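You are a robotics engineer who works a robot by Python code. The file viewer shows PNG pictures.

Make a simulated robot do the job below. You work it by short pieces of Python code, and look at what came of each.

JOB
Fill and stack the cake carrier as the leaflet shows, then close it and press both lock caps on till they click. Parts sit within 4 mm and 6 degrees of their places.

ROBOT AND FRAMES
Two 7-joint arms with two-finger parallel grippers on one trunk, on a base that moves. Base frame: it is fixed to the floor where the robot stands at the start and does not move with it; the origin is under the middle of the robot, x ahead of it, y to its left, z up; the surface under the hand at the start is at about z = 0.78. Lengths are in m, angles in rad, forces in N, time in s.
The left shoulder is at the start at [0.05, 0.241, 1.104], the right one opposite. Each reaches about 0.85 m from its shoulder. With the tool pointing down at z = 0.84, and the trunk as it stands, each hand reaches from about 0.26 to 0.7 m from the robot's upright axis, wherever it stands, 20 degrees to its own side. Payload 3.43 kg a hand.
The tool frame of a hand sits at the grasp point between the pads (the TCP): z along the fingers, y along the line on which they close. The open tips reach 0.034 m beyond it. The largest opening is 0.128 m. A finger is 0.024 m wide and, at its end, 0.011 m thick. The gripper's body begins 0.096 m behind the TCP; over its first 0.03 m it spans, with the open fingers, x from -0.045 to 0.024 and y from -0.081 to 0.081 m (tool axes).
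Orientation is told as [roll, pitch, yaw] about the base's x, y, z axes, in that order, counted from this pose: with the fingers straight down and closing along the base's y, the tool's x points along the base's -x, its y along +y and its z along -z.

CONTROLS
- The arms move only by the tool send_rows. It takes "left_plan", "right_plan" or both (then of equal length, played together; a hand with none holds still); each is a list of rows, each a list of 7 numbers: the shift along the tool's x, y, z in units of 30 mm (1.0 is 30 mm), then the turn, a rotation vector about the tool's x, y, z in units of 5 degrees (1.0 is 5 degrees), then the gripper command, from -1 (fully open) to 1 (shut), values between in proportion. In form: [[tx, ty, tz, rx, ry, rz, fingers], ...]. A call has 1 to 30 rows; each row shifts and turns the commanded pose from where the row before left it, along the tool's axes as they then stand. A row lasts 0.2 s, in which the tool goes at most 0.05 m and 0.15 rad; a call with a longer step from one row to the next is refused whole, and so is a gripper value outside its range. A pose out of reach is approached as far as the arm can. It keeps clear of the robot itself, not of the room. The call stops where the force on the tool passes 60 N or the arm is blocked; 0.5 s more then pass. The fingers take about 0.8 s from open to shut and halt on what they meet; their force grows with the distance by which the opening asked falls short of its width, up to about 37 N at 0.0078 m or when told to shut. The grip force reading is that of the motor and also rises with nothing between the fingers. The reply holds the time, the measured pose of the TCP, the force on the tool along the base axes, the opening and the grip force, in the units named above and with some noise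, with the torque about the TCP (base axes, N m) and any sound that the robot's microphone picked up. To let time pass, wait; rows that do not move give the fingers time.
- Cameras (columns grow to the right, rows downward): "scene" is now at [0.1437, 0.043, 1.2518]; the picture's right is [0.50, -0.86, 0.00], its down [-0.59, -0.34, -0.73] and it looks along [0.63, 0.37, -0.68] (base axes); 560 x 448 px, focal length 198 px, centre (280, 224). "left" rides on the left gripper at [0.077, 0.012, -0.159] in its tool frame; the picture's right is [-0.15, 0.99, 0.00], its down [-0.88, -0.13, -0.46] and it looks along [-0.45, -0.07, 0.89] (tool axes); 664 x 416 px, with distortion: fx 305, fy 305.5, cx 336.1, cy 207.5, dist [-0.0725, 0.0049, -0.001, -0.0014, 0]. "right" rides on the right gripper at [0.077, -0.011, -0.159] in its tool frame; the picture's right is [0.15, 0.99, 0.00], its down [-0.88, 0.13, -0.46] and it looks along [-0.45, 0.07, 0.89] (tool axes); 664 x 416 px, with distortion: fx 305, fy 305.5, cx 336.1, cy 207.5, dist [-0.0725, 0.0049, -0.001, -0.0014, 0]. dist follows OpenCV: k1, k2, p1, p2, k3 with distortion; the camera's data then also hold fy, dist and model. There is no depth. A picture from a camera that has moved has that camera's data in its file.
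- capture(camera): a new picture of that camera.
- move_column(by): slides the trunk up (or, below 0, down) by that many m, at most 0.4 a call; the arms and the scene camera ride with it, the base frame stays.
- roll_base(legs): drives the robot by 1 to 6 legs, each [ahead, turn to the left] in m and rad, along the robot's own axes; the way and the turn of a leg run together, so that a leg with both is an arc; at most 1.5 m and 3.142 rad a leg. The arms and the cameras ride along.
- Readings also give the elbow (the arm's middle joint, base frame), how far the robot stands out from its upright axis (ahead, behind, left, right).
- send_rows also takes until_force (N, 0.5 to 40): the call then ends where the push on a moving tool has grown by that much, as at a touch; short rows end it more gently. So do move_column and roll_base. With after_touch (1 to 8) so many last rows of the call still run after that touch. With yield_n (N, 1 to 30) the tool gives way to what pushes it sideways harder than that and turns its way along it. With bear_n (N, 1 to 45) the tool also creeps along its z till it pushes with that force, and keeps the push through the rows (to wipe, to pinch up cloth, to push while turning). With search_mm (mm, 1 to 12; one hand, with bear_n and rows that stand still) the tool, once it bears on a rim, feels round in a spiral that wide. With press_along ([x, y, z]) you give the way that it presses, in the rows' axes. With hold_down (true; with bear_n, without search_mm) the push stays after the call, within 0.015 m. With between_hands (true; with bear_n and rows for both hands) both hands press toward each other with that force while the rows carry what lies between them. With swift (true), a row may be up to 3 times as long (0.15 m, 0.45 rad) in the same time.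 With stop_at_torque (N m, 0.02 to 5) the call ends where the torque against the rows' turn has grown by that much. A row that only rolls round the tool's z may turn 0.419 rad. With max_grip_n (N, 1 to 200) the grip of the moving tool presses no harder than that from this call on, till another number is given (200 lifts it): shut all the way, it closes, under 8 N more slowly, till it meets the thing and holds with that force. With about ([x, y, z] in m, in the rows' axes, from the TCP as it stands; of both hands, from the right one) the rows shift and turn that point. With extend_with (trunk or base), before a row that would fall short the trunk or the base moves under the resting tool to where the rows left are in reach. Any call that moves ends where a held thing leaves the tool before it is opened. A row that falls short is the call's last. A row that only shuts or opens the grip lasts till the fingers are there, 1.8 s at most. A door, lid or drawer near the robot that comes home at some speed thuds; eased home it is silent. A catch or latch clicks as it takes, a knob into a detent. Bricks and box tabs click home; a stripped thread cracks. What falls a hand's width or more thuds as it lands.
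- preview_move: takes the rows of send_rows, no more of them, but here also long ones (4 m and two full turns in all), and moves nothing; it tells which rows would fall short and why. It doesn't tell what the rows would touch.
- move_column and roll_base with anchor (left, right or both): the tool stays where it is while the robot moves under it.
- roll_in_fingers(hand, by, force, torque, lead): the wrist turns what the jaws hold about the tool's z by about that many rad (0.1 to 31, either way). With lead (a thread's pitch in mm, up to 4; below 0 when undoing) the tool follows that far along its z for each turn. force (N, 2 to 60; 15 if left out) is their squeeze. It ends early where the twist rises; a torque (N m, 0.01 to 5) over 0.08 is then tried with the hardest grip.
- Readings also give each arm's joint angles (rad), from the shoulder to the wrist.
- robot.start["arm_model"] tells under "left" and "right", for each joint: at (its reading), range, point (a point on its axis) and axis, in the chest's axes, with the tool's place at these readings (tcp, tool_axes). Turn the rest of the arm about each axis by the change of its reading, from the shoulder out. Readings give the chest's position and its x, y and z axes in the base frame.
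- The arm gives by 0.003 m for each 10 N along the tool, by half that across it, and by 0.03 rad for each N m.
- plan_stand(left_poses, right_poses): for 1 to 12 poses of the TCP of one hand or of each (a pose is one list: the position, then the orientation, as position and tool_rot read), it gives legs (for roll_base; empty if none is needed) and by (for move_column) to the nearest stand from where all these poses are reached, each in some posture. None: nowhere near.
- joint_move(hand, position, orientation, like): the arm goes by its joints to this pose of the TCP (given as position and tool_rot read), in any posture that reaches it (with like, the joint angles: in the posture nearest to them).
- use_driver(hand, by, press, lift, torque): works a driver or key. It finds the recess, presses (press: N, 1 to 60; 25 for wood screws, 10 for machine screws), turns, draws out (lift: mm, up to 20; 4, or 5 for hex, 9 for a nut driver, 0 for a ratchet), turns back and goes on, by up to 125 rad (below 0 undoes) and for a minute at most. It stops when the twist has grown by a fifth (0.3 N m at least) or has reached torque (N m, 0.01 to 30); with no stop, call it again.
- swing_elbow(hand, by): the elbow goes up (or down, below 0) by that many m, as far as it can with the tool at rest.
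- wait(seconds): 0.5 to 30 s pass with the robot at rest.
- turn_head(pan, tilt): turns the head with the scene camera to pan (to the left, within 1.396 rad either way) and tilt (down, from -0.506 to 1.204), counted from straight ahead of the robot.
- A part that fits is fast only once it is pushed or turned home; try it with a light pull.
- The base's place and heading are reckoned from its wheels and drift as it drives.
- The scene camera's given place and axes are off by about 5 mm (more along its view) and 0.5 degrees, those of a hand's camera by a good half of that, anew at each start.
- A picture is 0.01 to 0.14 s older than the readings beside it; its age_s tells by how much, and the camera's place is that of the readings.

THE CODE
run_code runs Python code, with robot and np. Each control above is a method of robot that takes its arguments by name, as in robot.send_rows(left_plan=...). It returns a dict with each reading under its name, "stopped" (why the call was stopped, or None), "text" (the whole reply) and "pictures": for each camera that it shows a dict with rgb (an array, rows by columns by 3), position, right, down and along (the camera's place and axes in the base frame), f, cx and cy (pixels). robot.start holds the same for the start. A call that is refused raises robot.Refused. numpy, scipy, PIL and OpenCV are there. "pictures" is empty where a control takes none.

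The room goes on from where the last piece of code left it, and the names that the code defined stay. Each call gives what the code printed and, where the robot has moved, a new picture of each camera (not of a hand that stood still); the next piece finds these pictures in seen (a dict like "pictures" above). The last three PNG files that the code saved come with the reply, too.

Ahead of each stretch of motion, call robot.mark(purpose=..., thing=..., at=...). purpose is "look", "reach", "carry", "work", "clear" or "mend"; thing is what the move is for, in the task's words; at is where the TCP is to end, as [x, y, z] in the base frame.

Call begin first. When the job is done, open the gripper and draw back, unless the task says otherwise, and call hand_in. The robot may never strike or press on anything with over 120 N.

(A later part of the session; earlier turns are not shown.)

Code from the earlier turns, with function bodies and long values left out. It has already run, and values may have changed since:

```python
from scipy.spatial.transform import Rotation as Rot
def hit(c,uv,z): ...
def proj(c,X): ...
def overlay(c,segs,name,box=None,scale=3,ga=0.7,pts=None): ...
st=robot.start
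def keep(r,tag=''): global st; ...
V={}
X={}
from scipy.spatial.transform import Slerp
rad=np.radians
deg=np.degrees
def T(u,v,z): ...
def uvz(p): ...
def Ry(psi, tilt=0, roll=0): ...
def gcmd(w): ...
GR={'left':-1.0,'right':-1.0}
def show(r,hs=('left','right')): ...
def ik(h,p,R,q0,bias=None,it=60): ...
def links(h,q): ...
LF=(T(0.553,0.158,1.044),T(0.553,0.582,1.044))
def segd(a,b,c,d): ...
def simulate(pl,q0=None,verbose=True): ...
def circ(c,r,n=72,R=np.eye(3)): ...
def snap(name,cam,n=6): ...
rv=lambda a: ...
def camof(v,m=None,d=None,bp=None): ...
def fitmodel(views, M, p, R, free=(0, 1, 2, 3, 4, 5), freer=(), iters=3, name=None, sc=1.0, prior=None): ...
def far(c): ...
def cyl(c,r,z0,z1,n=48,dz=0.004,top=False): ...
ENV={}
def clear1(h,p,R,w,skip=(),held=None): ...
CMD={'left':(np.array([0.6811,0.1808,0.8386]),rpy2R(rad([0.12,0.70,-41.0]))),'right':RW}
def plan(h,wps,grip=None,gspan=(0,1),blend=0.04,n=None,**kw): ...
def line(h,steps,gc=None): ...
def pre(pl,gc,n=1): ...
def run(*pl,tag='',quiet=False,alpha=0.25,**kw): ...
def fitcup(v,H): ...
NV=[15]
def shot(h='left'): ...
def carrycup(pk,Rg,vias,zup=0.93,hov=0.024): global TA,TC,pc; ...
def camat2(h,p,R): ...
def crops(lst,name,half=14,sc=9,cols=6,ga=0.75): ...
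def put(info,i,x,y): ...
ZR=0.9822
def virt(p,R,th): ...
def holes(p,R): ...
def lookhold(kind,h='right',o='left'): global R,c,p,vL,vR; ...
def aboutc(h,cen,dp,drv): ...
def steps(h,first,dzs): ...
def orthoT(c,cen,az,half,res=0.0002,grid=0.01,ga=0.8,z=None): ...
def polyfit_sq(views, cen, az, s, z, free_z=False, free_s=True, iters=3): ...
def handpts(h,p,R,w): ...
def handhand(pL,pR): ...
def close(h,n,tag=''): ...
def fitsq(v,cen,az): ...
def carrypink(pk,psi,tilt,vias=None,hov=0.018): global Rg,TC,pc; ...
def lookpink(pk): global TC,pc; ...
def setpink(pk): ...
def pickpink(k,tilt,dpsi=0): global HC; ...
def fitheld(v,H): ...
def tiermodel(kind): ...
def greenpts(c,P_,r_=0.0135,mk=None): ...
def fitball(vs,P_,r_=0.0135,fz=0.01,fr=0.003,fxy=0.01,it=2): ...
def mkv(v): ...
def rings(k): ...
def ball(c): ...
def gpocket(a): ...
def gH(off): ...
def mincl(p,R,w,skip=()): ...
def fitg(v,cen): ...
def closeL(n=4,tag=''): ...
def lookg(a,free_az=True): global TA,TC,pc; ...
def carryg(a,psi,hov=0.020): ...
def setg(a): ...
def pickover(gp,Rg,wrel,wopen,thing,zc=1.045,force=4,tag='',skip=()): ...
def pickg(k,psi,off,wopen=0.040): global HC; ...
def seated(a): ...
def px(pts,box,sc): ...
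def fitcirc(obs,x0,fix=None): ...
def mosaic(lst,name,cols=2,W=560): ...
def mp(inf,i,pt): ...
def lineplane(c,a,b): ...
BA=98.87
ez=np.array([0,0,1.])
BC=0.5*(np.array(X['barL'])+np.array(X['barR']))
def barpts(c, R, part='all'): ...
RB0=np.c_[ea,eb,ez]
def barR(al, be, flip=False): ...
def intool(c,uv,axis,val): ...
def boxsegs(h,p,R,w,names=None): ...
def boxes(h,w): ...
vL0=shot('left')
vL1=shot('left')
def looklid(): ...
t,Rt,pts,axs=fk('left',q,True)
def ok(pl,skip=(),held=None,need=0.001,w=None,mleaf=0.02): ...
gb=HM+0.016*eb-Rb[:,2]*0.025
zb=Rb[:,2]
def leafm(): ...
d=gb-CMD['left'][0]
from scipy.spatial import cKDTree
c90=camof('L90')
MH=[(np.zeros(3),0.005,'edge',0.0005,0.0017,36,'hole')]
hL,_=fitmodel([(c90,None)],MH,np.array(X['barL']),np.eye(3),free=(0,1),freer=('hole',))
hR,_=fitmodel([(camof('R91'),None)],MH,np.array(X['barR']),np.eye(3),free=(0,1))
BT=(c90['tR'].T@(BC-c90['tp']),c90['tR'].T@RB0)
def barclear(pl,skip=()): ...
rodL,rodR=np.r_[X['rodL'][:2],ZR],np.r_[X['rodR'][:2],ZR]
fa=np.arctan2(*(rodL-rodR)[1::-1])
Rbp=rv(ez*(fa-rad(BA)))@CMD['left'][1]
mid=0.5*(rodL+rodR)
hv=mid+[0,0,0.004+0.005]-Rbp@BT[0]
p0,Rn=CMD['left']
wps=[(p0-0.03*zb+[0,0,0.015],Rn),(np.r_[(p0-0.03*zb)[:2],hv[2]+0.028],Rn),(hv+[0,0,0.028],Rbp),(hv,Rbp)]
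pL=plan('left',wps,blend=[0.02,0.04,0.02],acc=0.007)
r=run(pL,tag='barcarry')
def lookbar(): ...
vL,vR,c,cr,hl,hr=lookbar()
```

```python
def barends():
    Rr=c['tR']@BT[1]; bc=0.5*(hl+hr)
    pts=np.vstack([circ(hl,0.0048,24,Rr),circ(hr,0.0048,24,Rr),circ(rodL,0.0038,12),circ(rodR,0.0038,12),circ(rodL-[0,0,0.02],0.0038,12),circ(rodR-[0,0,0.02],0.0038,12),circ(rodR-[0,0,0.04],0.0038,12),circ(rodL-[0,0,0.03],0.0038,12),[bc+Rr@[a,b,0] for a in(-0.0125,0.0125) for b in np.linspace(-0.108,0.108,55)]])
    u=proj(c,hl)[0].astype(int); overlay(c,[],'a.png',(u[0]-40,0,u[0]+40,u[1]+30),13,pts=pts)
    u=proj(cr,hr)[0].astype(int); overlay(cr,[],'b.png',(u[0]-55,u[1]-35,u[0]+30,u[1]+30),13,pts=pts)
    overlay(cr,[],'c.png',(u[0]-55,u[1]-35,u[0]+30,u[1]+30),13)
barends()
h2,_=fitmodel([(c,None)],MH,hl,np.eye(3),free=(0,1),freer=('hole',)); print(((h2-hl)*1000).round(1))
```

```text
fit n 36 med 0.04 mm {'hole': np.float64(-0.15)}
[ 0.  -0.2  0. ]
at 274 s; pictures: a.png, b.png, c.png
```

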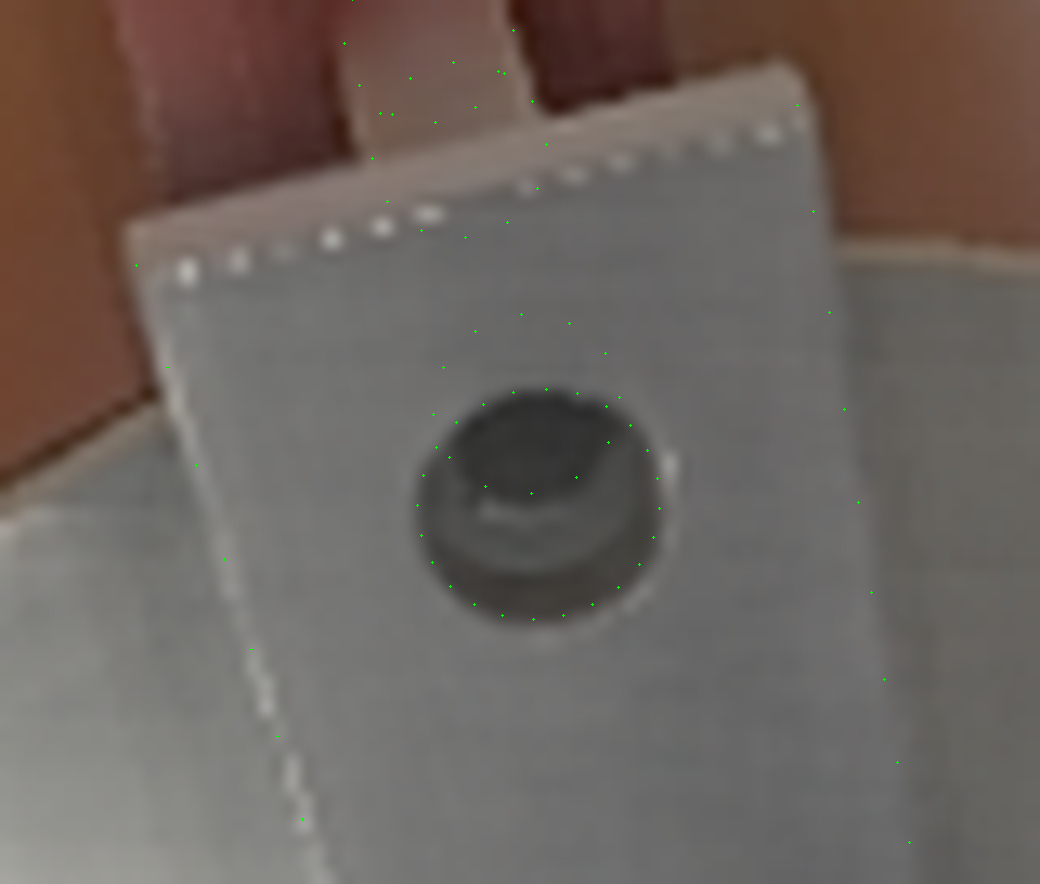

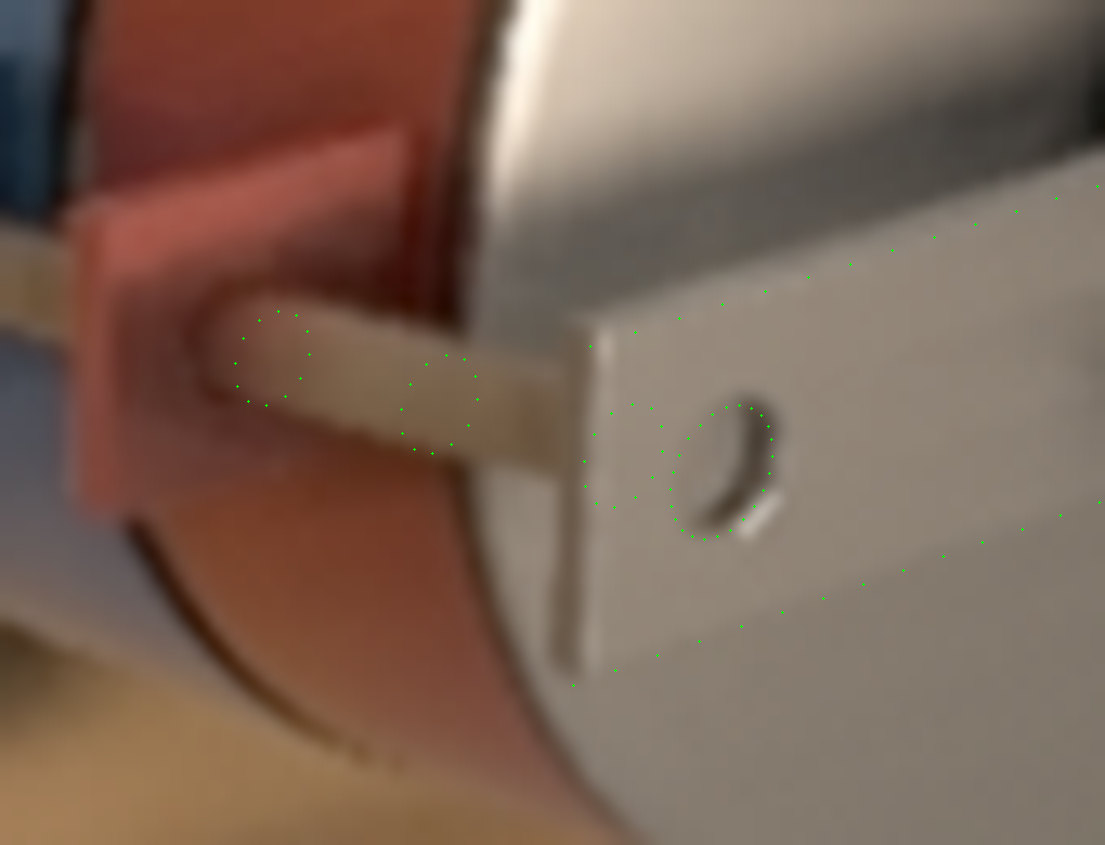

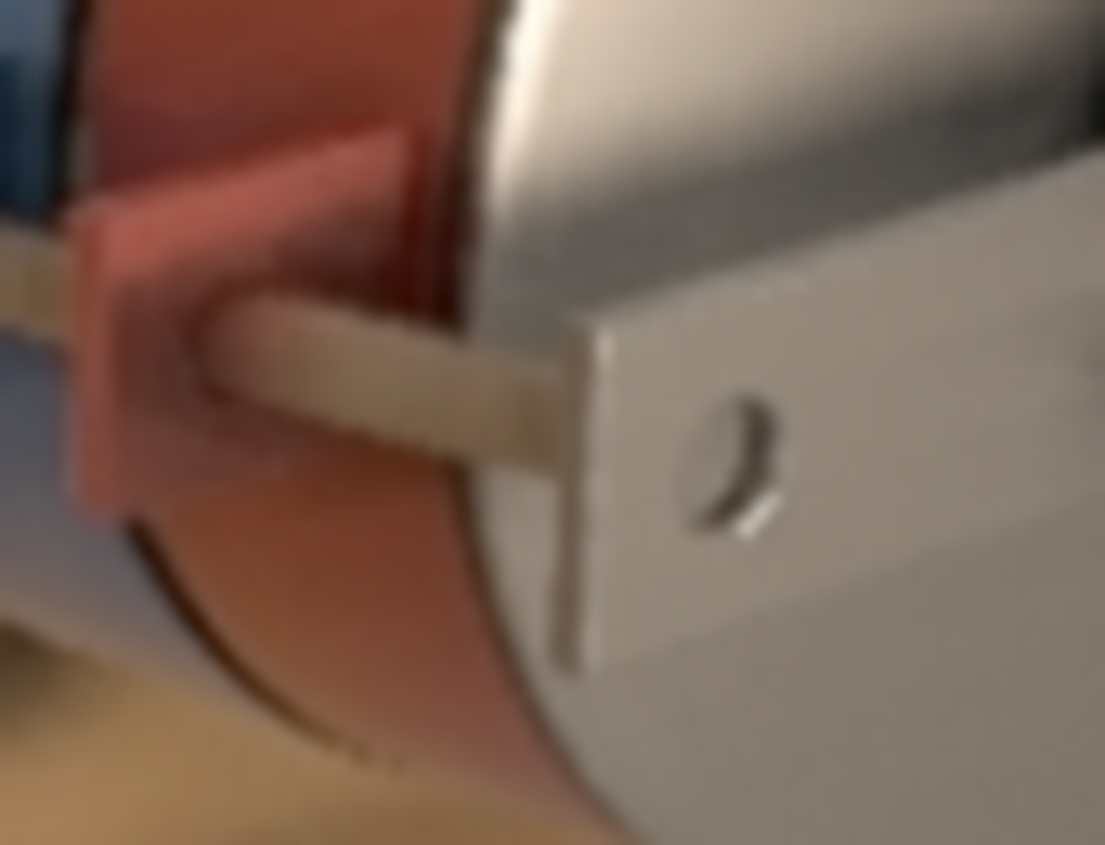

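```python
r=run(line('left',[[0.0002,-0.0004,-0.0015],[0,0,-0.0015]]),tag='bar1',until_force=4)
vL,vR,c,cr,hl,hr=lookbar(); barends()
```

```text
left meas-cmd mm [ 0.5  0.3 -1.3] deg [-0.03  0.01 -0.08]
t=275.2 stopped=None
 left p=[0.7251, 0.2677, 1.0493] uvz=[0.7556 0.1629 1.0493] rpy=[  8.42 -34.72 -86.06] F=[0.2, 0.3, -1.5] M=[0.04, 0.0, 0.0] w=0.0170 gf=37.4 elbow uvz=[0.551 0.535 1.193] q=[1.396, 0.834, -1.279, 1.639, 1.717, -1.166, -0.646]
 chest z 1.2262
 left joints allow a turn about the tool's z of: [2.269, -3.665]
L94 R95 pred holeL-rodL [0.6 0.7 3.7] holeR-rodR [0.5 0.7 4.1]
at 275 s; pictures: scene, left, a.png, b.png, c.png
```

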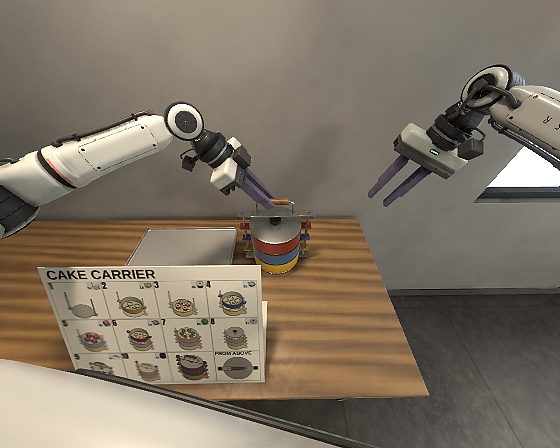

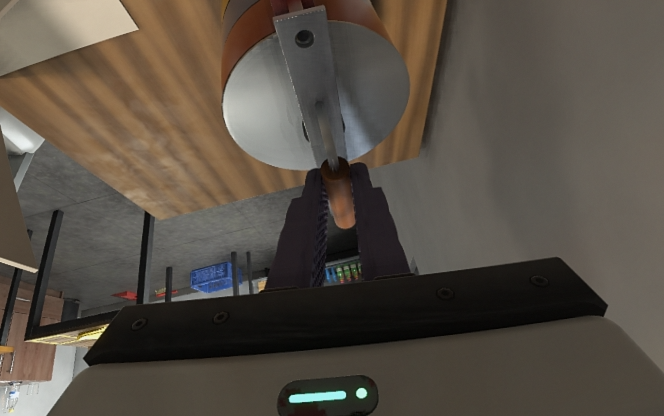

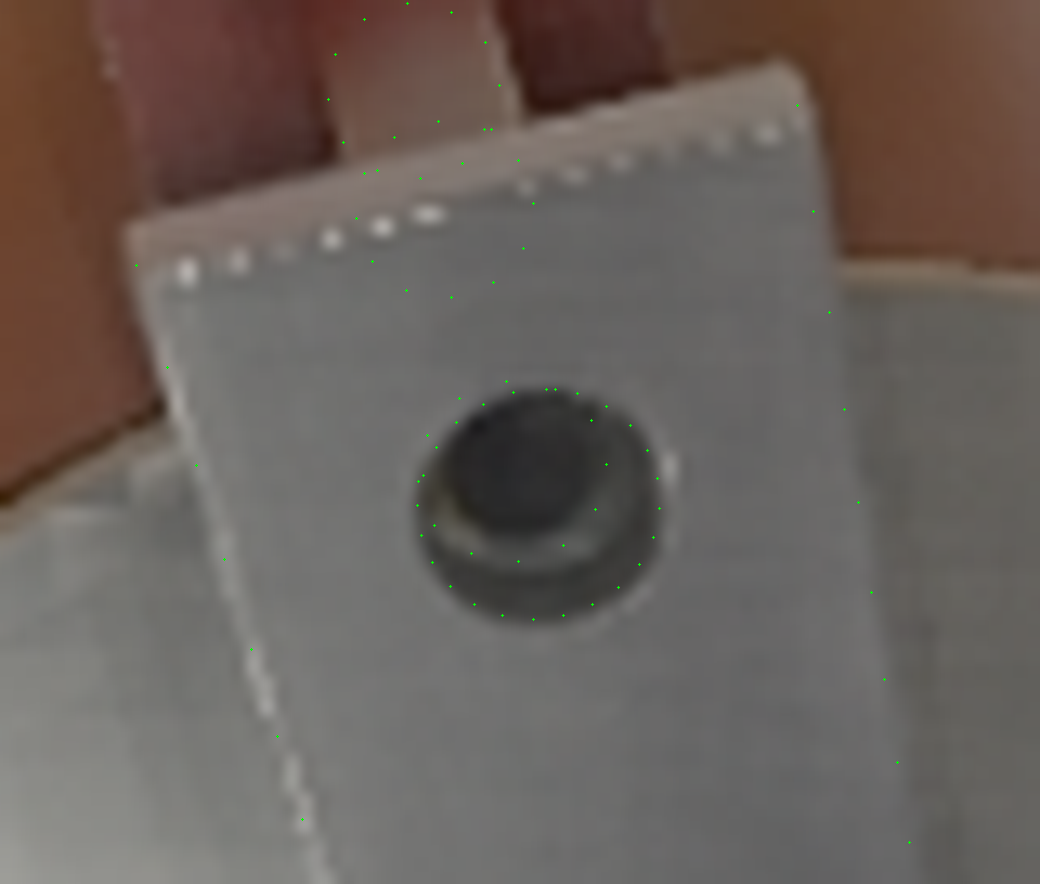

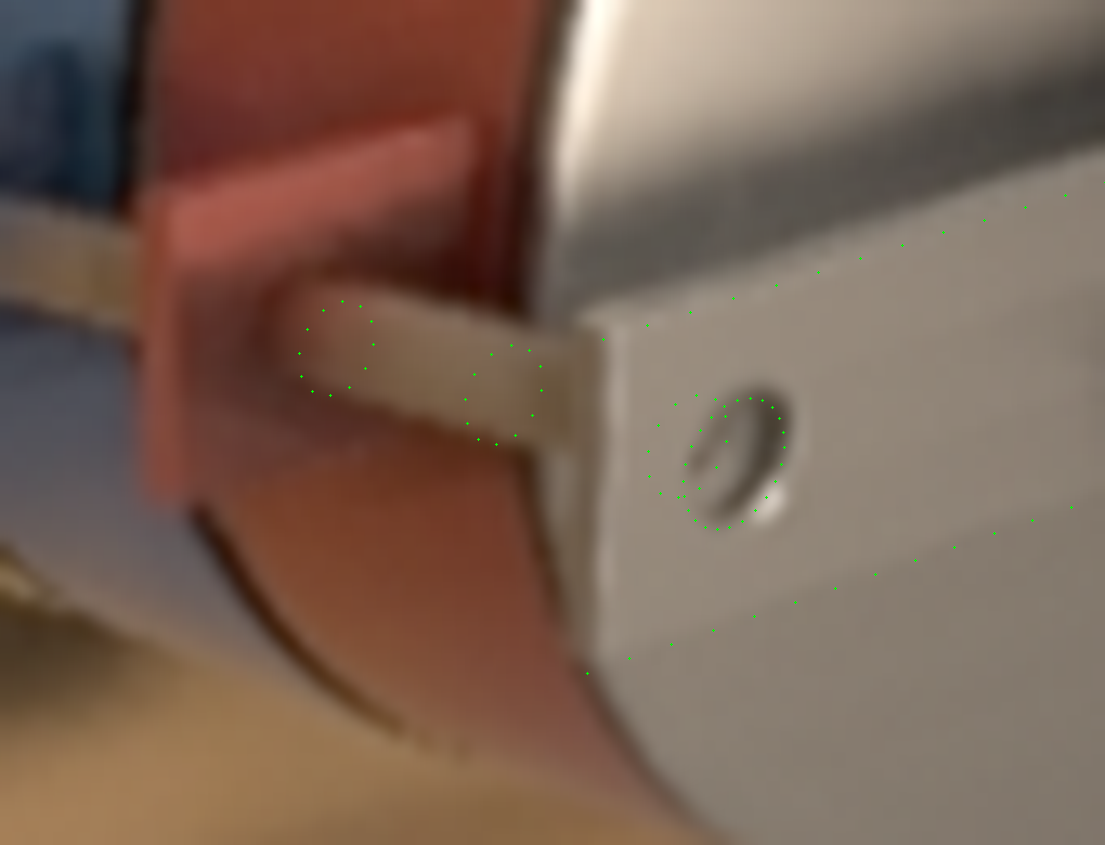

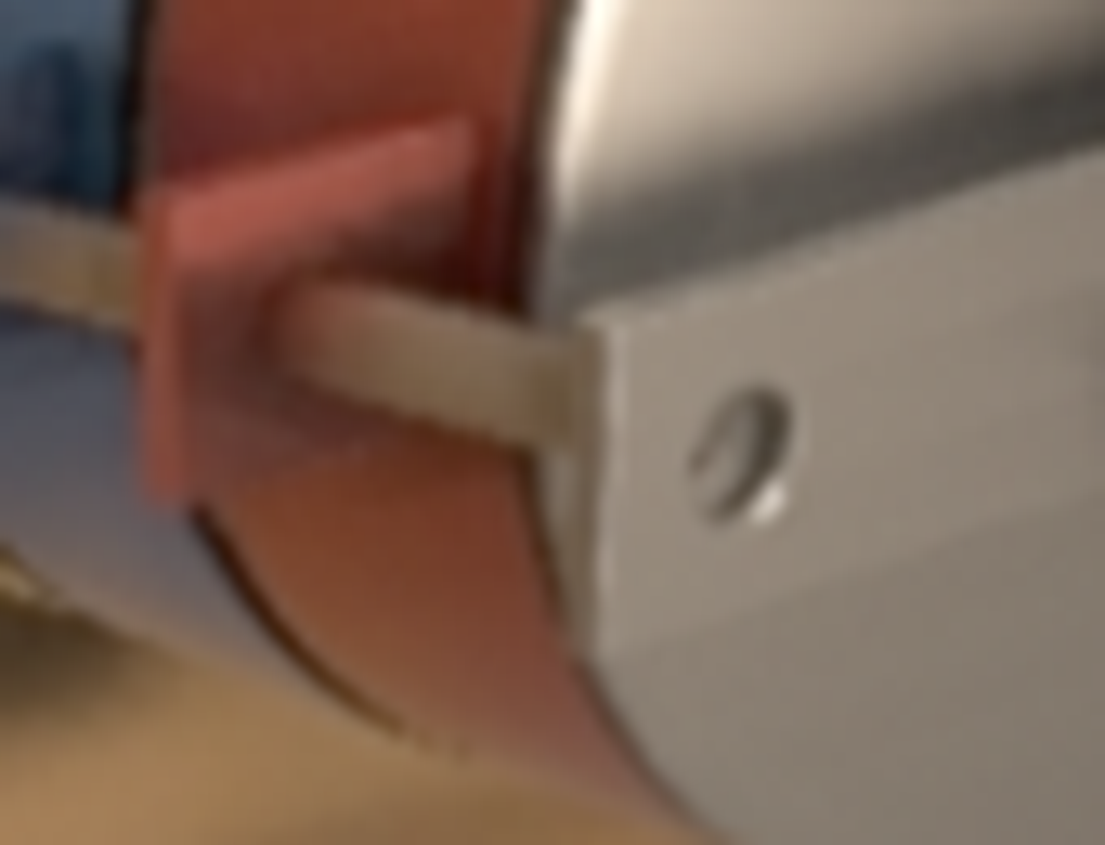

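```python
r=run(line('left',[[-0.0005,-0.0005,-0.0005]]+[[0,0,-0.003]]*8),tag='bar2',until_force=5)
vL,vR,c,cr,hl,hr=lookbar(); barends()
overlay(cr,[],'c.png',(420,0,640,180),5)
```

```text
left meas-cmd mm [-1.3  1.2  0. ] deg [-0.41 -0.25 -0.01]
t=277.6 stopped=stopped in row 9 (left hand): the force on the tool changed by as much as was asked; the commanded pose now lies on the row's line, as far along as the tool got
 left p=[0.7229, 0.2682, 1.0329] uvz=[0.7535 0.1637 1.0329] rpy=[  8.71 -35.12 -86.17] F=[-0.9, 0.6, 1.3] M=[0.0, 0.03, -0.01] w=0.0170 gf=37.6 elbow uvz=[0.55  0.537 1.187] q=[1.358, 0.84, -1.283, 1.648, 1.698, -1.133, -0.658]
 chest z 1.2262
 left joints allow a turn about the tool's z of: [2.269, -3.665]
 stopped in row 9 (left hand): the force on the tool changed by as much as was asked; the commanded pose now lies on the row's line, as far along as the tool got
L96 R97 pred holeL-rodL [ -0.3  -0.1 -12.8] holeR-rodR [ -0.5  -0.2 -11. ]
at 278 s; pictures: scene, left, a.png, b.png, c.png
```

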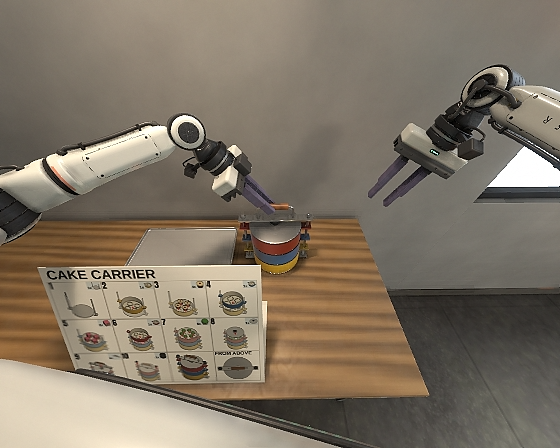

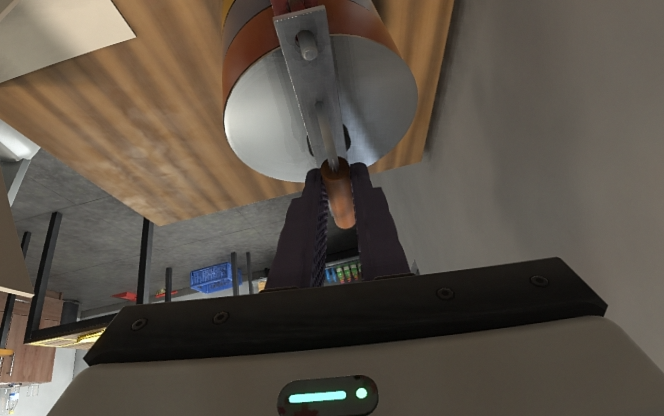

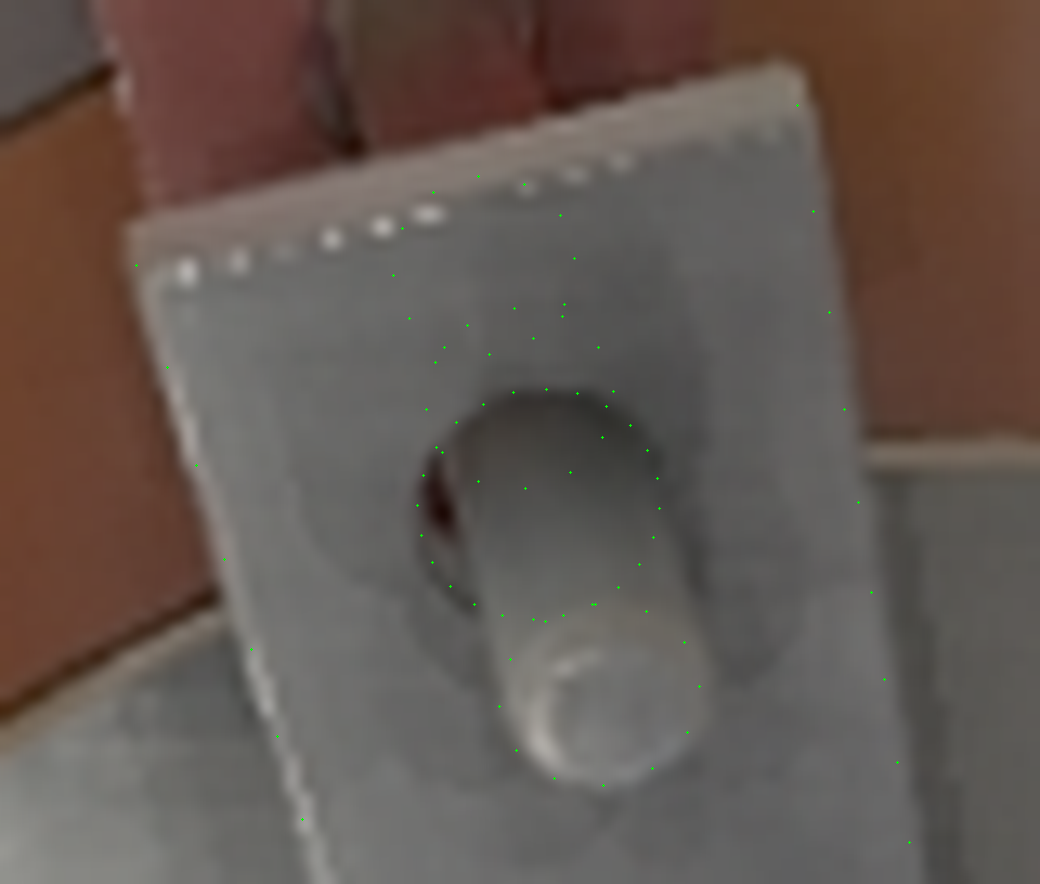

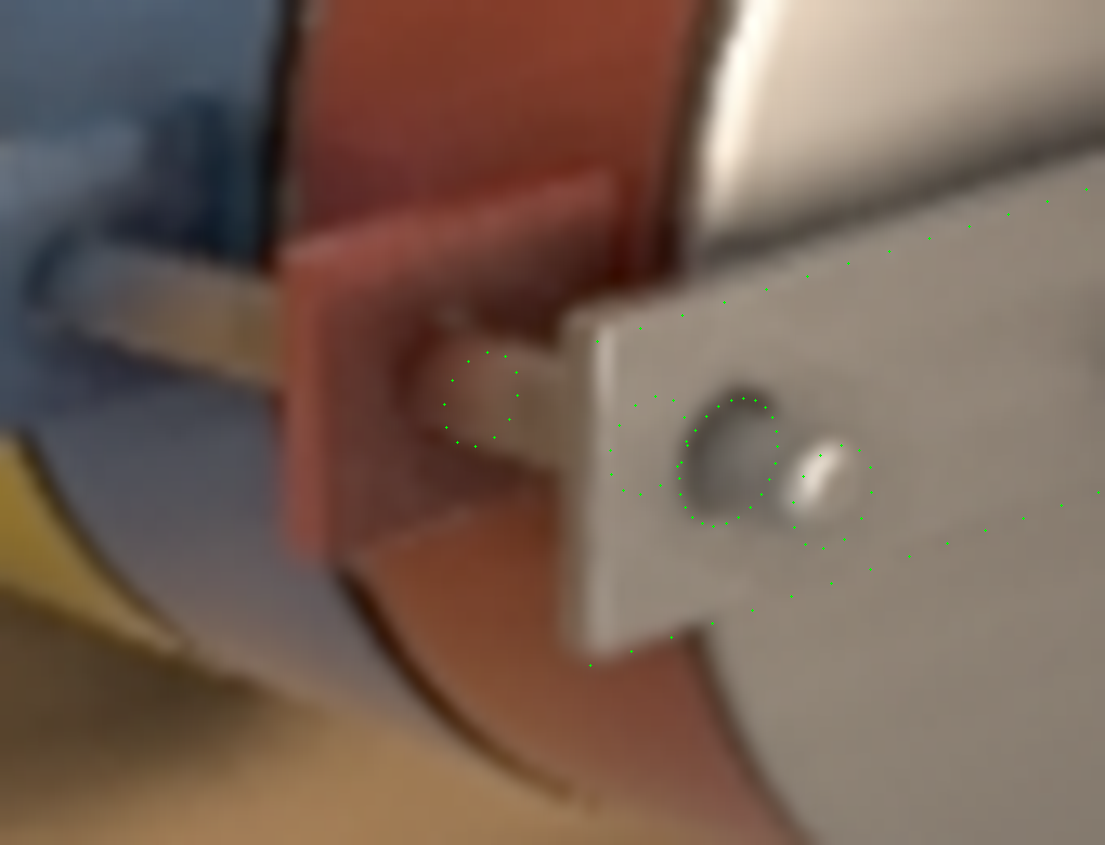

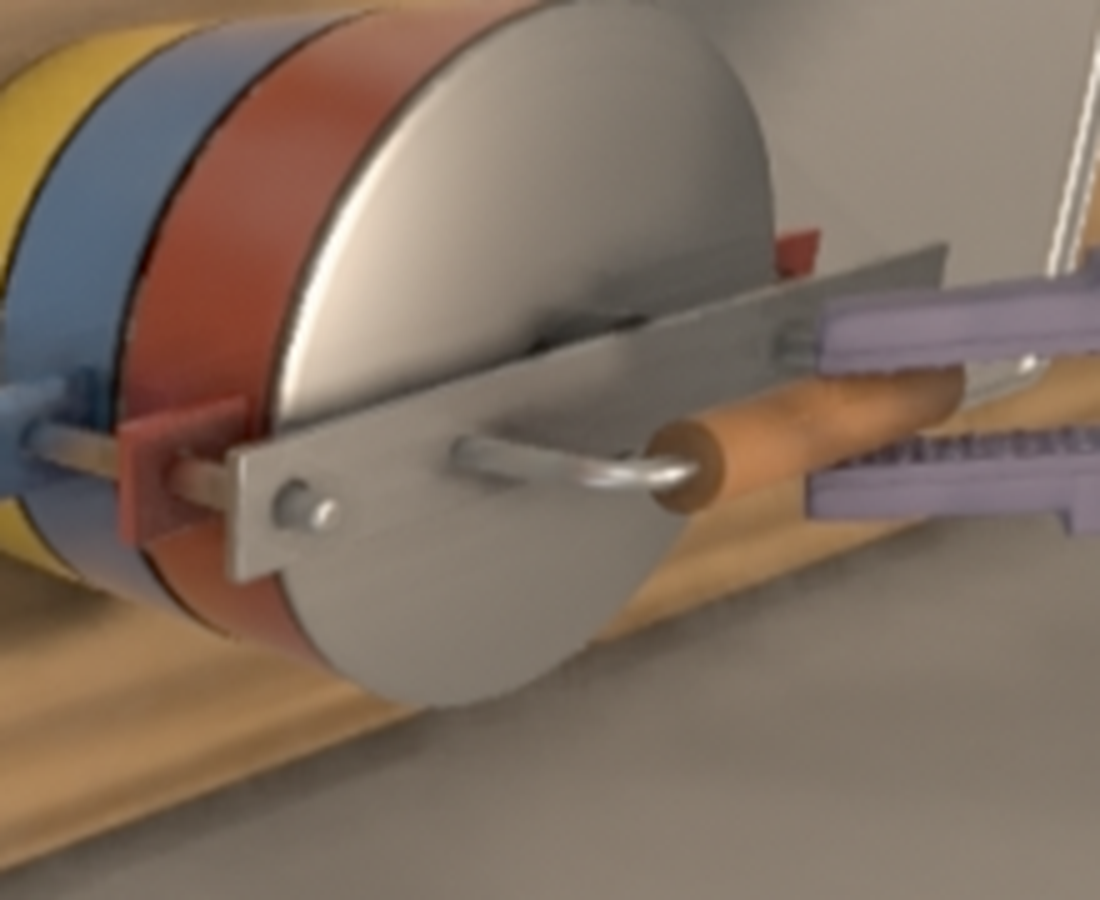

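```python
print(vL0,vL1,X['cap1'],X['cap2'])
c1=np.r_[X['cap1'][:2],0.788]; c2=np.r_[X['cap2'][:2],0.788]
for nm,P in (('cap1',c1),('cap2',c2)):
    print(nm)
    for v in V:
        cc=camof(v); uv=proj(cc,P[None])[0]; d=(P-cc['position'])@cc['along']; H,W=cc['rgb'].shape[:2]
        if v[0]!='S' and 0<d<0.3 and 15<uv[0]<W-15 and 15<uv[1]<260: 
            e=P-cc['position']; print(v,np.round(uv),round(d,3),'el %.0f'%deg(np.arctan2(-e[2],np.linalg.norm(e[:2]))),end=' | ')
    print()
```

```text
L81 L83 [0.59433618 0.32948849 0.78650467] [0.51581113 0.78205996 0.78889427]
cap1
L20 [556.  68.] 0.206 el 53 | L21 [579.  73.] 0.185 el 50 | L23 [541. 181.] 0.246 el 54 | L24 [558. 191.] 0.224 el 51 | R34 [255.  63.] 0.236 el 76 | L36 [182.  85.] 0.196 el 64 | L37 [182.  85.] 0.196 el 64 | L38 [510. 167.] 0.291 el 58 | L39 [520. 173.] 0.276 el 56 | L41 [522.  59.] 0.247 el 59 | L42 [533.  64.] 0.231 el 57 | L43 [ 68. 152.] 0.204 el 44 | R53 [285.  37.] 0.275 el 81 | L58 [495. 108.] 0.297 el 62 | L71 [419.  20.] 0.279 el 76 | L72 [419.  20.] 0.279 el 76 | L73 [424.  18.] 0.261 el 75 | L74 [424.  18.] 0.261 el 75 | L76 [268.  33.] 0.284 el 78 | L77 [268.  33.] 0.284 el 78 | L78 [266.  32.] 0.267 el 78 | L79 [266.  32.] 0.267 el 78 | 
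cap2
L5 [236. 134.] 0.298 el 67 | L6 [197. 171.] 0.215 el 59 | L40 [473. 245.] 0.255 el 43 | L65 [629. 131.] 0.195 el 43 | L66 [629. 131.] 0.195 el 43 | L81 [499. 166.] 0.213 el 56 | L83 [499. 167.] 0.212 el 56 |
at 278 s; pictures: none, as the robot has not moved
```

```python
infc=mosaic([('L21',c1,28),('L24',c1,28),('L36',c1,28),('L43',c1,28),('L6',c2,28),('L40',c2,28),('L66',c2,28),('L83',c2,28),('L74',c1,28)],'a.png',cols=3,W=392)
print(infc)
```

```text
[('L21', 551, 45, 0, 0, 7.0), ('L24', 530, 163, 396, 0, 7.0), ('L36', 154, 57, 792, 0, 7.0), ('L43', 40, 124, 0, 396, 7.0), ('L6', 169, 143, 396, 396, 7.0), ('L40', 445, 217, 792, 396, 7.0), ('L66', 601, 103, 0, 792, 7.0), ('L83', 471, 139, 396, 792, 7.0), ('L74', 396, -10, 792, 792, 7.0)]
at 278 s; pictures: a.png
```

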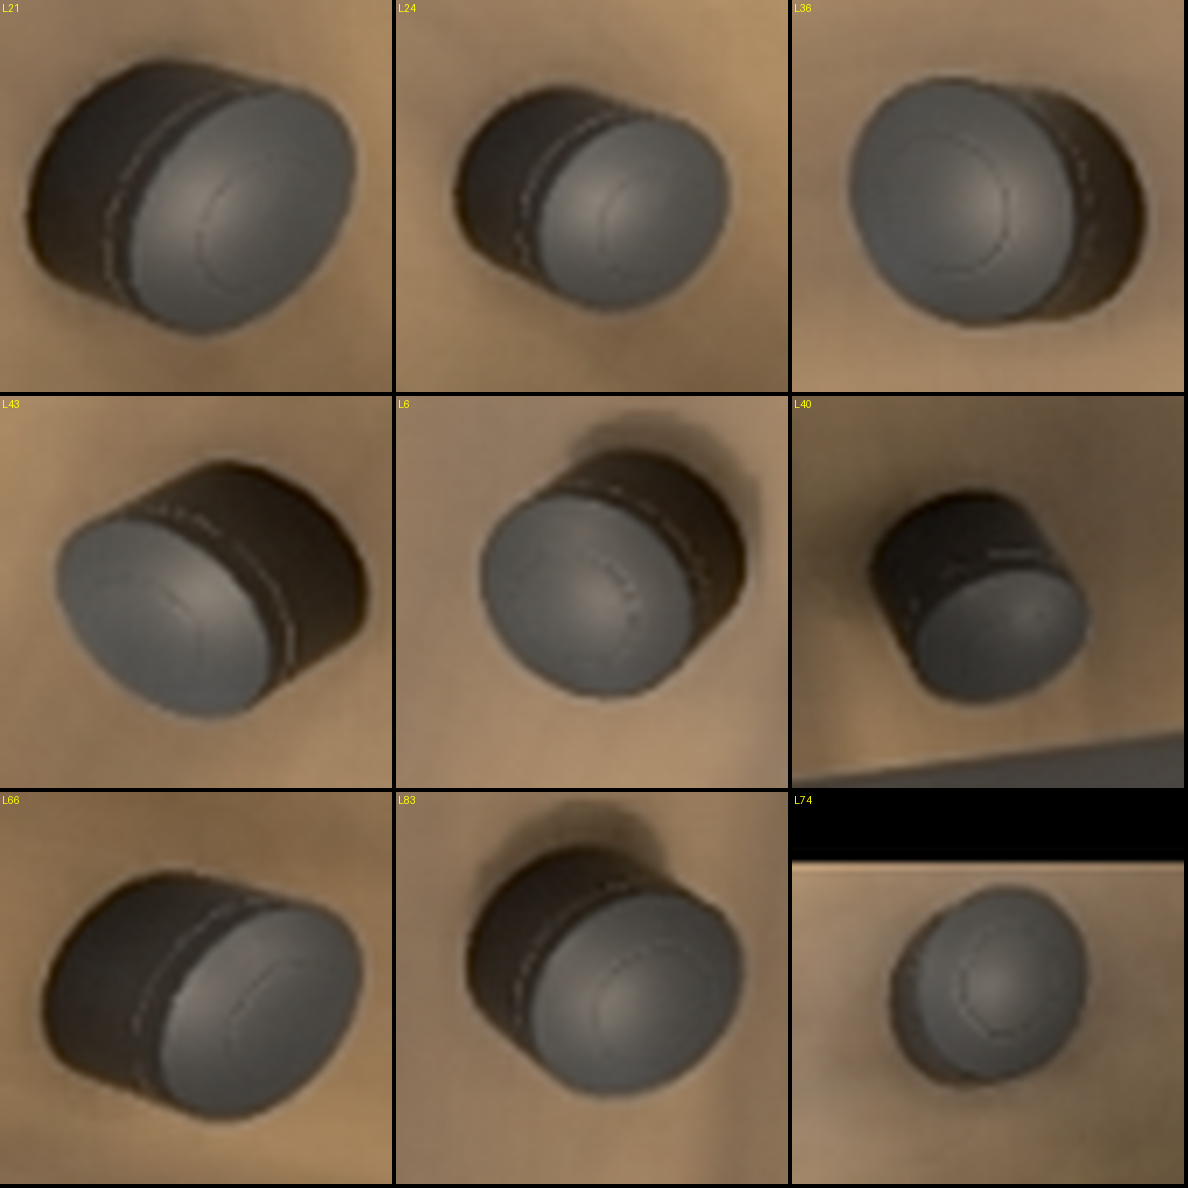

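```python
def mps(i,pts): return np.array([mp(infc,i,p) for p in pts])
T1={'L21':mps(0,[(129,262),(145,190),(200,120),(285,87),(340,115),(356,175),(335,245),(275,310),(200,335),(150,312)]),
'L24':mps(1,[(538,235),(560,165),(610,123),(665,116),(715,148),(729,198),(705,265),(660,302),(605,311),(555,285)]),
'L36':mps(2,[(849,190),(870,118),(945,77),(1020,105),(1065,165),(1073,235),(1045,305),(985,326),(910,305),(862,250)]),
'L43':mps(3,[(55,575),(80,530),(135,518),(200,545),(250,600),(272,665),(250,708),(205,718),(130,690),(75,635)])}
B1={'L21':mps(0,[(26,215),(45,150),(100,85),(165,60),(40,265)]),'L24':mps(1,[(453,195),(475,130),(520,93),(570,86),(465,235)]),'L36':mps(2,[(1147,215),(1130,150),(1085,103),(1125,285)]),'L43':mps(3,[(230,460),(295,485),(350,545),(369,595)])}
T2={'L6':mps(4,[(479,575),(505,515),(570,493),(640,520),(685,575),(692,630),(665,680),(605,699),(530,670),(490,620)]),
'L40':mps(5,[(915,650),(945,598),(1020,568),(1072,582),(1089,620),(1060,675),(985,704),(935,692)]),
'L66':mps(6,[(160,1050),(185,985),(240,930),(305,907),(350,925),(362,970),(335,1045),(280,1100),(220,1121),(175,1098)]),
'L83':mps(7,[(531,1020),(555,950),(610,903),(670,892),(725,922),(744,975),(722,1040),(670,1085),(605,1097),(550,1070)])}
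B2={'L6':mps(4,[(625,448),(690,468),(735,520),(746,565)]),'L40':mps(5,[(869,570),(895,520),(965,488),(1010,498)]),'L66':mps(6,[(41,1010),(65,945),(120,888),(180,871)]),'L83':mps(7,[(466,960),(485,900),(535,855),(590,845)])}
t1=fitcirc(T1,[0.594,0.329,0.796,0.011]); b1=fitcirc(B1,[0.594,0.329,0.779,0.011],fix={3:t1[3]})
t2=fitcirc(T2,[0.516,0.782,0.796,0.011]); b2=fitcirc(B2,[0.516,0.782,0.779,0.011],fix={3:t2[3]})
print(uvz(t1[:3]),uvz(t2[:3]))
L_=np.array([uvz(p) for p in ENV['leaflet']]); print(L_.min(0),L_.max(0),len(L_))
for z in (0.78,0.82,0.86,0.9,0.95,1.0,1.04): s=L_[abs(L_[:,2]-z)<0.01]; print(z,s[:,0].min().round(3),s[:,0].max().round(3))
cc=camof('L84'); print(uvz(hit(cc,np.array([172,55]),0.78)),uvz(hit(cc,np.array([203,126]),0.78)))
overlay(cc,[],'a.png',(0,0,260,200),4,pts=ENV['leaflet'])
```

```text
[0.5945 0.3295 0.7941 0.0108] rms 0.28 mm
[0.5944 0.3296 0.7788 0.0108] rms 0.26 mm
[0.5163 0.7842 0.7937 0.0107] rms 0.35 mm
[0.5163 0.7843 0.778  0.0107] rms 0.30 mm
[0.63501846 0.24249113 0.7940809 ] [0.6216009  0.70361167 0.79374649]
[0.402 0.157 0.778] [0.585 0.582 1.044] 1438
0.78 0.402 0.585
0.82 0.422 0.566
0.86 0.446 0.54
0.9 0.471 0.521
0.95 0.495 0.506
1.0 0.525 0.535
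1.04 0.55 0.555
[0.57991419 0.24105504 0.78      ] [0.5897568  0.15629923 0.78      ]
at 278 s; pictures: a.png
```

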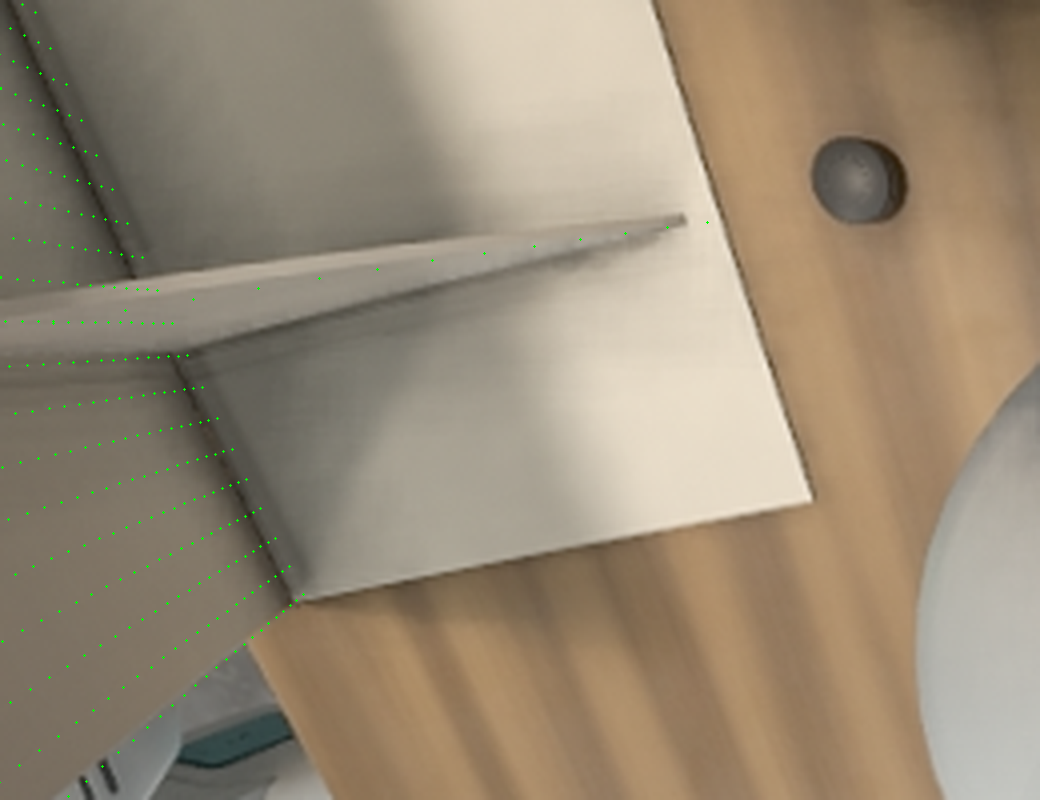

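```python
X['cap1']=np.r_[t1[:2],0.794]; X['cap2']=np.r_[t2[:2],0.794]
ENV['cap1']=cyl(X['cap1'],0.0108,0.779,0.796,24,top=True); ENV['cap2']=cyl(X['cap2'],0.0108,0.779,0.796,24,top=True)
RBF=rv(ez*(fa-rad(BA)))@RB0; BCF=np.r_[mid[:2],0.9695]
ENV['bar']=barpts(BCF,RBF,'strip'); ENV['handle']=barpts(BCF,RBF,'handle')
Rc=Ry(deg(fa)-180); g1=np.r_[X['cap1'][:2],0.8165]
p0,Rn=CMD['left']; GR['left']=gcmd(0.034); sl=Slerp([0,1],Rot.from_matrix([Rn,Rc])); zb=Rn[:,2]
wps=[(p0-0.05*zb,Rn),(T(0.655,0.245,1.06),sl(0.8).as_matrix()),(T(0.645,0.2425,0.95),Rc),(g1+[0,0,0.05],Rc),(g1+[0,0,0.022],Rc)]
pL=plan('left',wps,grip=gcmd(0.036),gspan=(1.0,2.5),blend=[0.025,0.05,0.04,0.02],acc=0.012)
pL=pre(pL,gcmd(0.034),2); ok(pL)
q=simulate(pL); q,e=ik('left',g1,Rc,q); k=links('left',q); print(q.round(2),segd(k[1],k[3],*LF),segd(k[3],k[5],*LF),np.array([uvz(x) for x in k[3:]]).round(3))
print({a:(round(b[0],3),b[1]) for a,b in clear1('left',g1,Rc,0.036).items()})
for z in (1.03,1.005):
    q2,e=ik('left',np.r_[rodR[:2],z],Rc,q,it=200); print(e,q2.round(2))
print({a:(round(b[0],3),b[1]) for a,b in clear1('left',np.r_[rodR[:2],1.008],Rc,0.036).items()})
```

```text
clear: handle 0.0067 tip+1@1, cap1 0.0112 tip+1@16, leaflet 0.0179 body@13, bar 0.0206 tip+1@1, lid 0.0233 body@15, stack 0.0240 body@15 | rows 16
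arm-leaflet margin 0.030 q end [ 1.24  0.78 -1.66  1.86  1.25 -1.34 -0.23] ikerr 0.0000
left sim q [ 1.24  0.78 -1.66  1.86  1.25 -1.34 -0.23] elbow [0.548 0.521 1.149] min axis-leaflet 0.077 err 0.0000
[ 1.21  0.76 -1.68  1.83  1.21 -1.3  -0.23] 0.09565786377788942 0.0638742308599937 [[0.547 0.517 1.139]
 [0.587 0.433 1.107]
 [0.635 0.243 1.052]
 [0.635 0.243 0.997]]
{'rodL': (np.float64(0.051), 'body'), 'rodR': (np.float64(0.17), 'wrist'), 'leaflet': (np.float64(0.021), 'tip-1'), 'stack': (np.float64(0.024), 'body'), 'tray': (np.float64(0.033), 'tip+1'), 'ears': (np.float64(0.042), 'body'), 'cap1': (np.float64(0.007), 'tip+1'), 'lid': (np.float64(0.023), 'body'), 'knob': (np.float64(0.085), 'body'), 'bar': (np.float64(0.043), 'body'), 'handle': (np.float64(0.068), 'wrist')}
1.5637424495766146e-06 [ 1.6   0.01 -1.47  0.84  1.53 -1.67 -0.52]
1.040768882371042e-06 [ 1.56  0.01 -1.49  0.85  1.51 -1.63 -0.52]
{'rodL': (np.float64(0.175), 'tip-1'), 'rodR': (np.float64(0.014), 'tip+1'), 'leaflet': (np.float64(0.177), 'body'), 'wall': (np.float64(0.13), 'body'), 'stack': (np.float64(0.031), 'tip-1'), 'ears': (np.float64(0.038), 'tip+1'), 'lid': (np.float64(0.028), 'tip-1'), 'knob': (np.float64(0.07), 'tip+1'), 'bar': (np.float64(0.007), 'tip+1'), 'handle': (np.float64(0.047), 'fin+1')}
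at 278 s; pictures: scene
```

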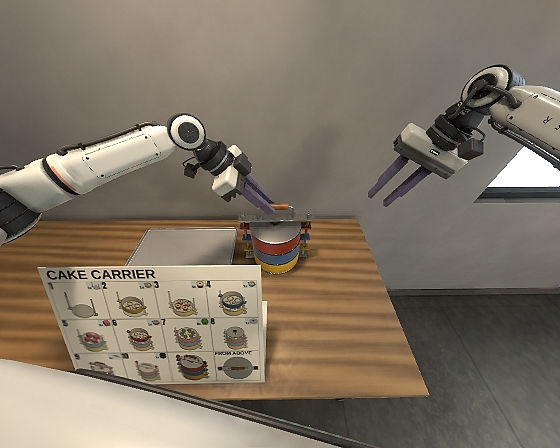

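```python
robot.mark(purpose='reach',thing='lock cap',at=[float(x) for x in g1])
r=run(pL,tag='cap1reach'); leafm(); simulate(line('left',[[0,0,-0.022]]))
vL=shot('left'); vR=shot('right'); c=camof(vL); cr=camof(vR); print(vL,vR)
overlay(c,[],'a.png',(270,110,410,250),7,pts=np.vstack([circ(X['cap1'],0.0108,36),circ(X['cap1']-[0,0,0.0155],0.0108,36)]))
pts=np.vstack([circ(BCF+s*0.095*RBF[:,1],0.0048,24) for s in(1,-1)]+[circ(rodL,0.0038,12),circ(rodR,0.0038,12),[BCF+RBF@[a,b,0] for a in(-0.0125,0.0125) for b in np.linspace(-0.108,0.108,28)]])
overlay(cr,[],'b.png',(440,20,640,140),5.5,pts=pts)
snap('Sa','scene',6); overlay(camof('Sa'),[],'c.png',(120,150,330,300),5,pts=pts)
```

```text
left meas-cmd mm [-0.6  1.6 -0.6] deg [ 0.04 -0.28 -0.19]
t=281.6 stopped=None
 left p=[0.5939, 0.3311, 0.8379] uvz=[0.6346 0.2441 0.8379] rpy=[  0.29   0.   -81.36] F=[0.0, 0.4, 0.3] M=[-0.02, 0.03, 0.0] w=0.0360 gf=0.0 elbow uvz=[0.548 0.521 1.145] q=[1.236, 0.78, -1.649, 1.866, 1.241, -1.346, -0.227]
 chest z 1.2257
 left joints allow a turn about the tool's z of: [2.793, -3.316]
axis-leaflet up 0.103 fore 0.075
left sim q [ 1.2   0.76 -1.67  1.82  1.21 -1.3  -0.24] elbow [0.545 0.517 1.138] min axis-leaflet 0.063 err 0.0000
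Traceback (most recent call last):
  File "code118", line 3, in <module>
    vL=shot('left'); vR=shot('right'); c=camof(vL); cr=camof(vR); print(vL,vR)
                                         ~~~~~^^^^
  File "code18", line 32, in camof
    p,R=bp or basepose(v); p=p+d[:3]; R=rv(d[3:])@R
              ~~~~~~~~^^^
  File "code18", line 22, in basepose
    t,M=NOM[h]; Rcam=orth(Rc(c))@M.T   # tool pose from camera
                          ~~^^^
TypeError: 'numpy.ndarray' object is not callable
at 282 s; pictures: scene, left
```

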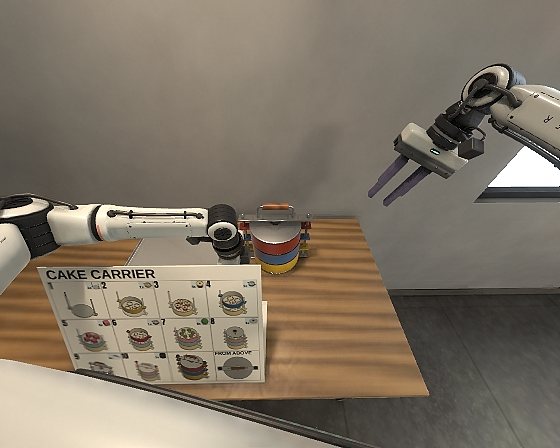

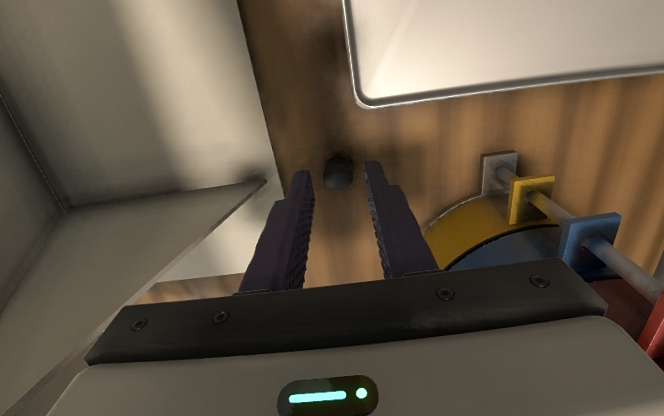

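```python
import linecache,re
RCAP=np.array(Rc)
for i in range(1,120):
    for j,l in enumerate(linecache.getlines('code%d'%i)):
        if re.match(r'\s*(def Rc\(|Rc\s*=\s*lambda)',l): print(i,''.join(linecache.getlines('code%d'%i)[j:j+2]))
def Rc(c): return np.c_[c['right'],c['down'],c['along']]
print(camof('L96')['tp'],V['L96']['tcp'])
vL,vR='L%d'%(NV[0]-1),'R%d'%NV[0]; c=camof(vL); cr=camof(vR); print(vL,vR)
overlay(c,[],'a.png',(270,110,410,250),7,ga=0.55,pts=np.vstack([circ(X['cap1'],0.0108,36),circ(X['cap1']-[0,0,0.0155],0.0108,36)]))
pts=np.vstack([circ(BCF+s*0.095*RBF[:,1],0.0048,24) for s in(1,-1)]+[circ(rodL,0.0038,12),circ(rodR,0.0038,12),[BCF+RBF@[a,b,0] for a in(-0.0125,0.0125) for b in np.linspace(-0.108,0.108,28)]])
overlay(cr,[],'b.png',(440,20,640,140),5.5,pts=pts)
snap('Sa','scene',6); cS=camof('Sa'); k=links('left',np.array(st['left_joint angles']))
fa_=(k[5]-k[3])/np.linalg.norm(k[5]-k[3]); nn=np.cross(fa_,k[4]-cS['position']); nn/=np.linalg.norm(nn)
overlay(cS,[(k[3]+s*0.035*nn,k[5]+s*0.035*nn) for s in (-1,1)],'c.png',(60,170,330,300),4,pts=pts)
```

```text
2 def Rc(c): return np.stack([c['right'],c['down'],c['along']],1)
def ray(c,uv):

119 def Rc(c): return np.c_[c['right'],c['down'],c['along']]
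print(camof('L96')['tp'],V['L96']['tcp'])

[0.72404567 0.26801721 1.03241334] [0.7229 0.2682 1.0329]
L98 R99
at 282 s; pictures: a.png, b.png, c.png
```

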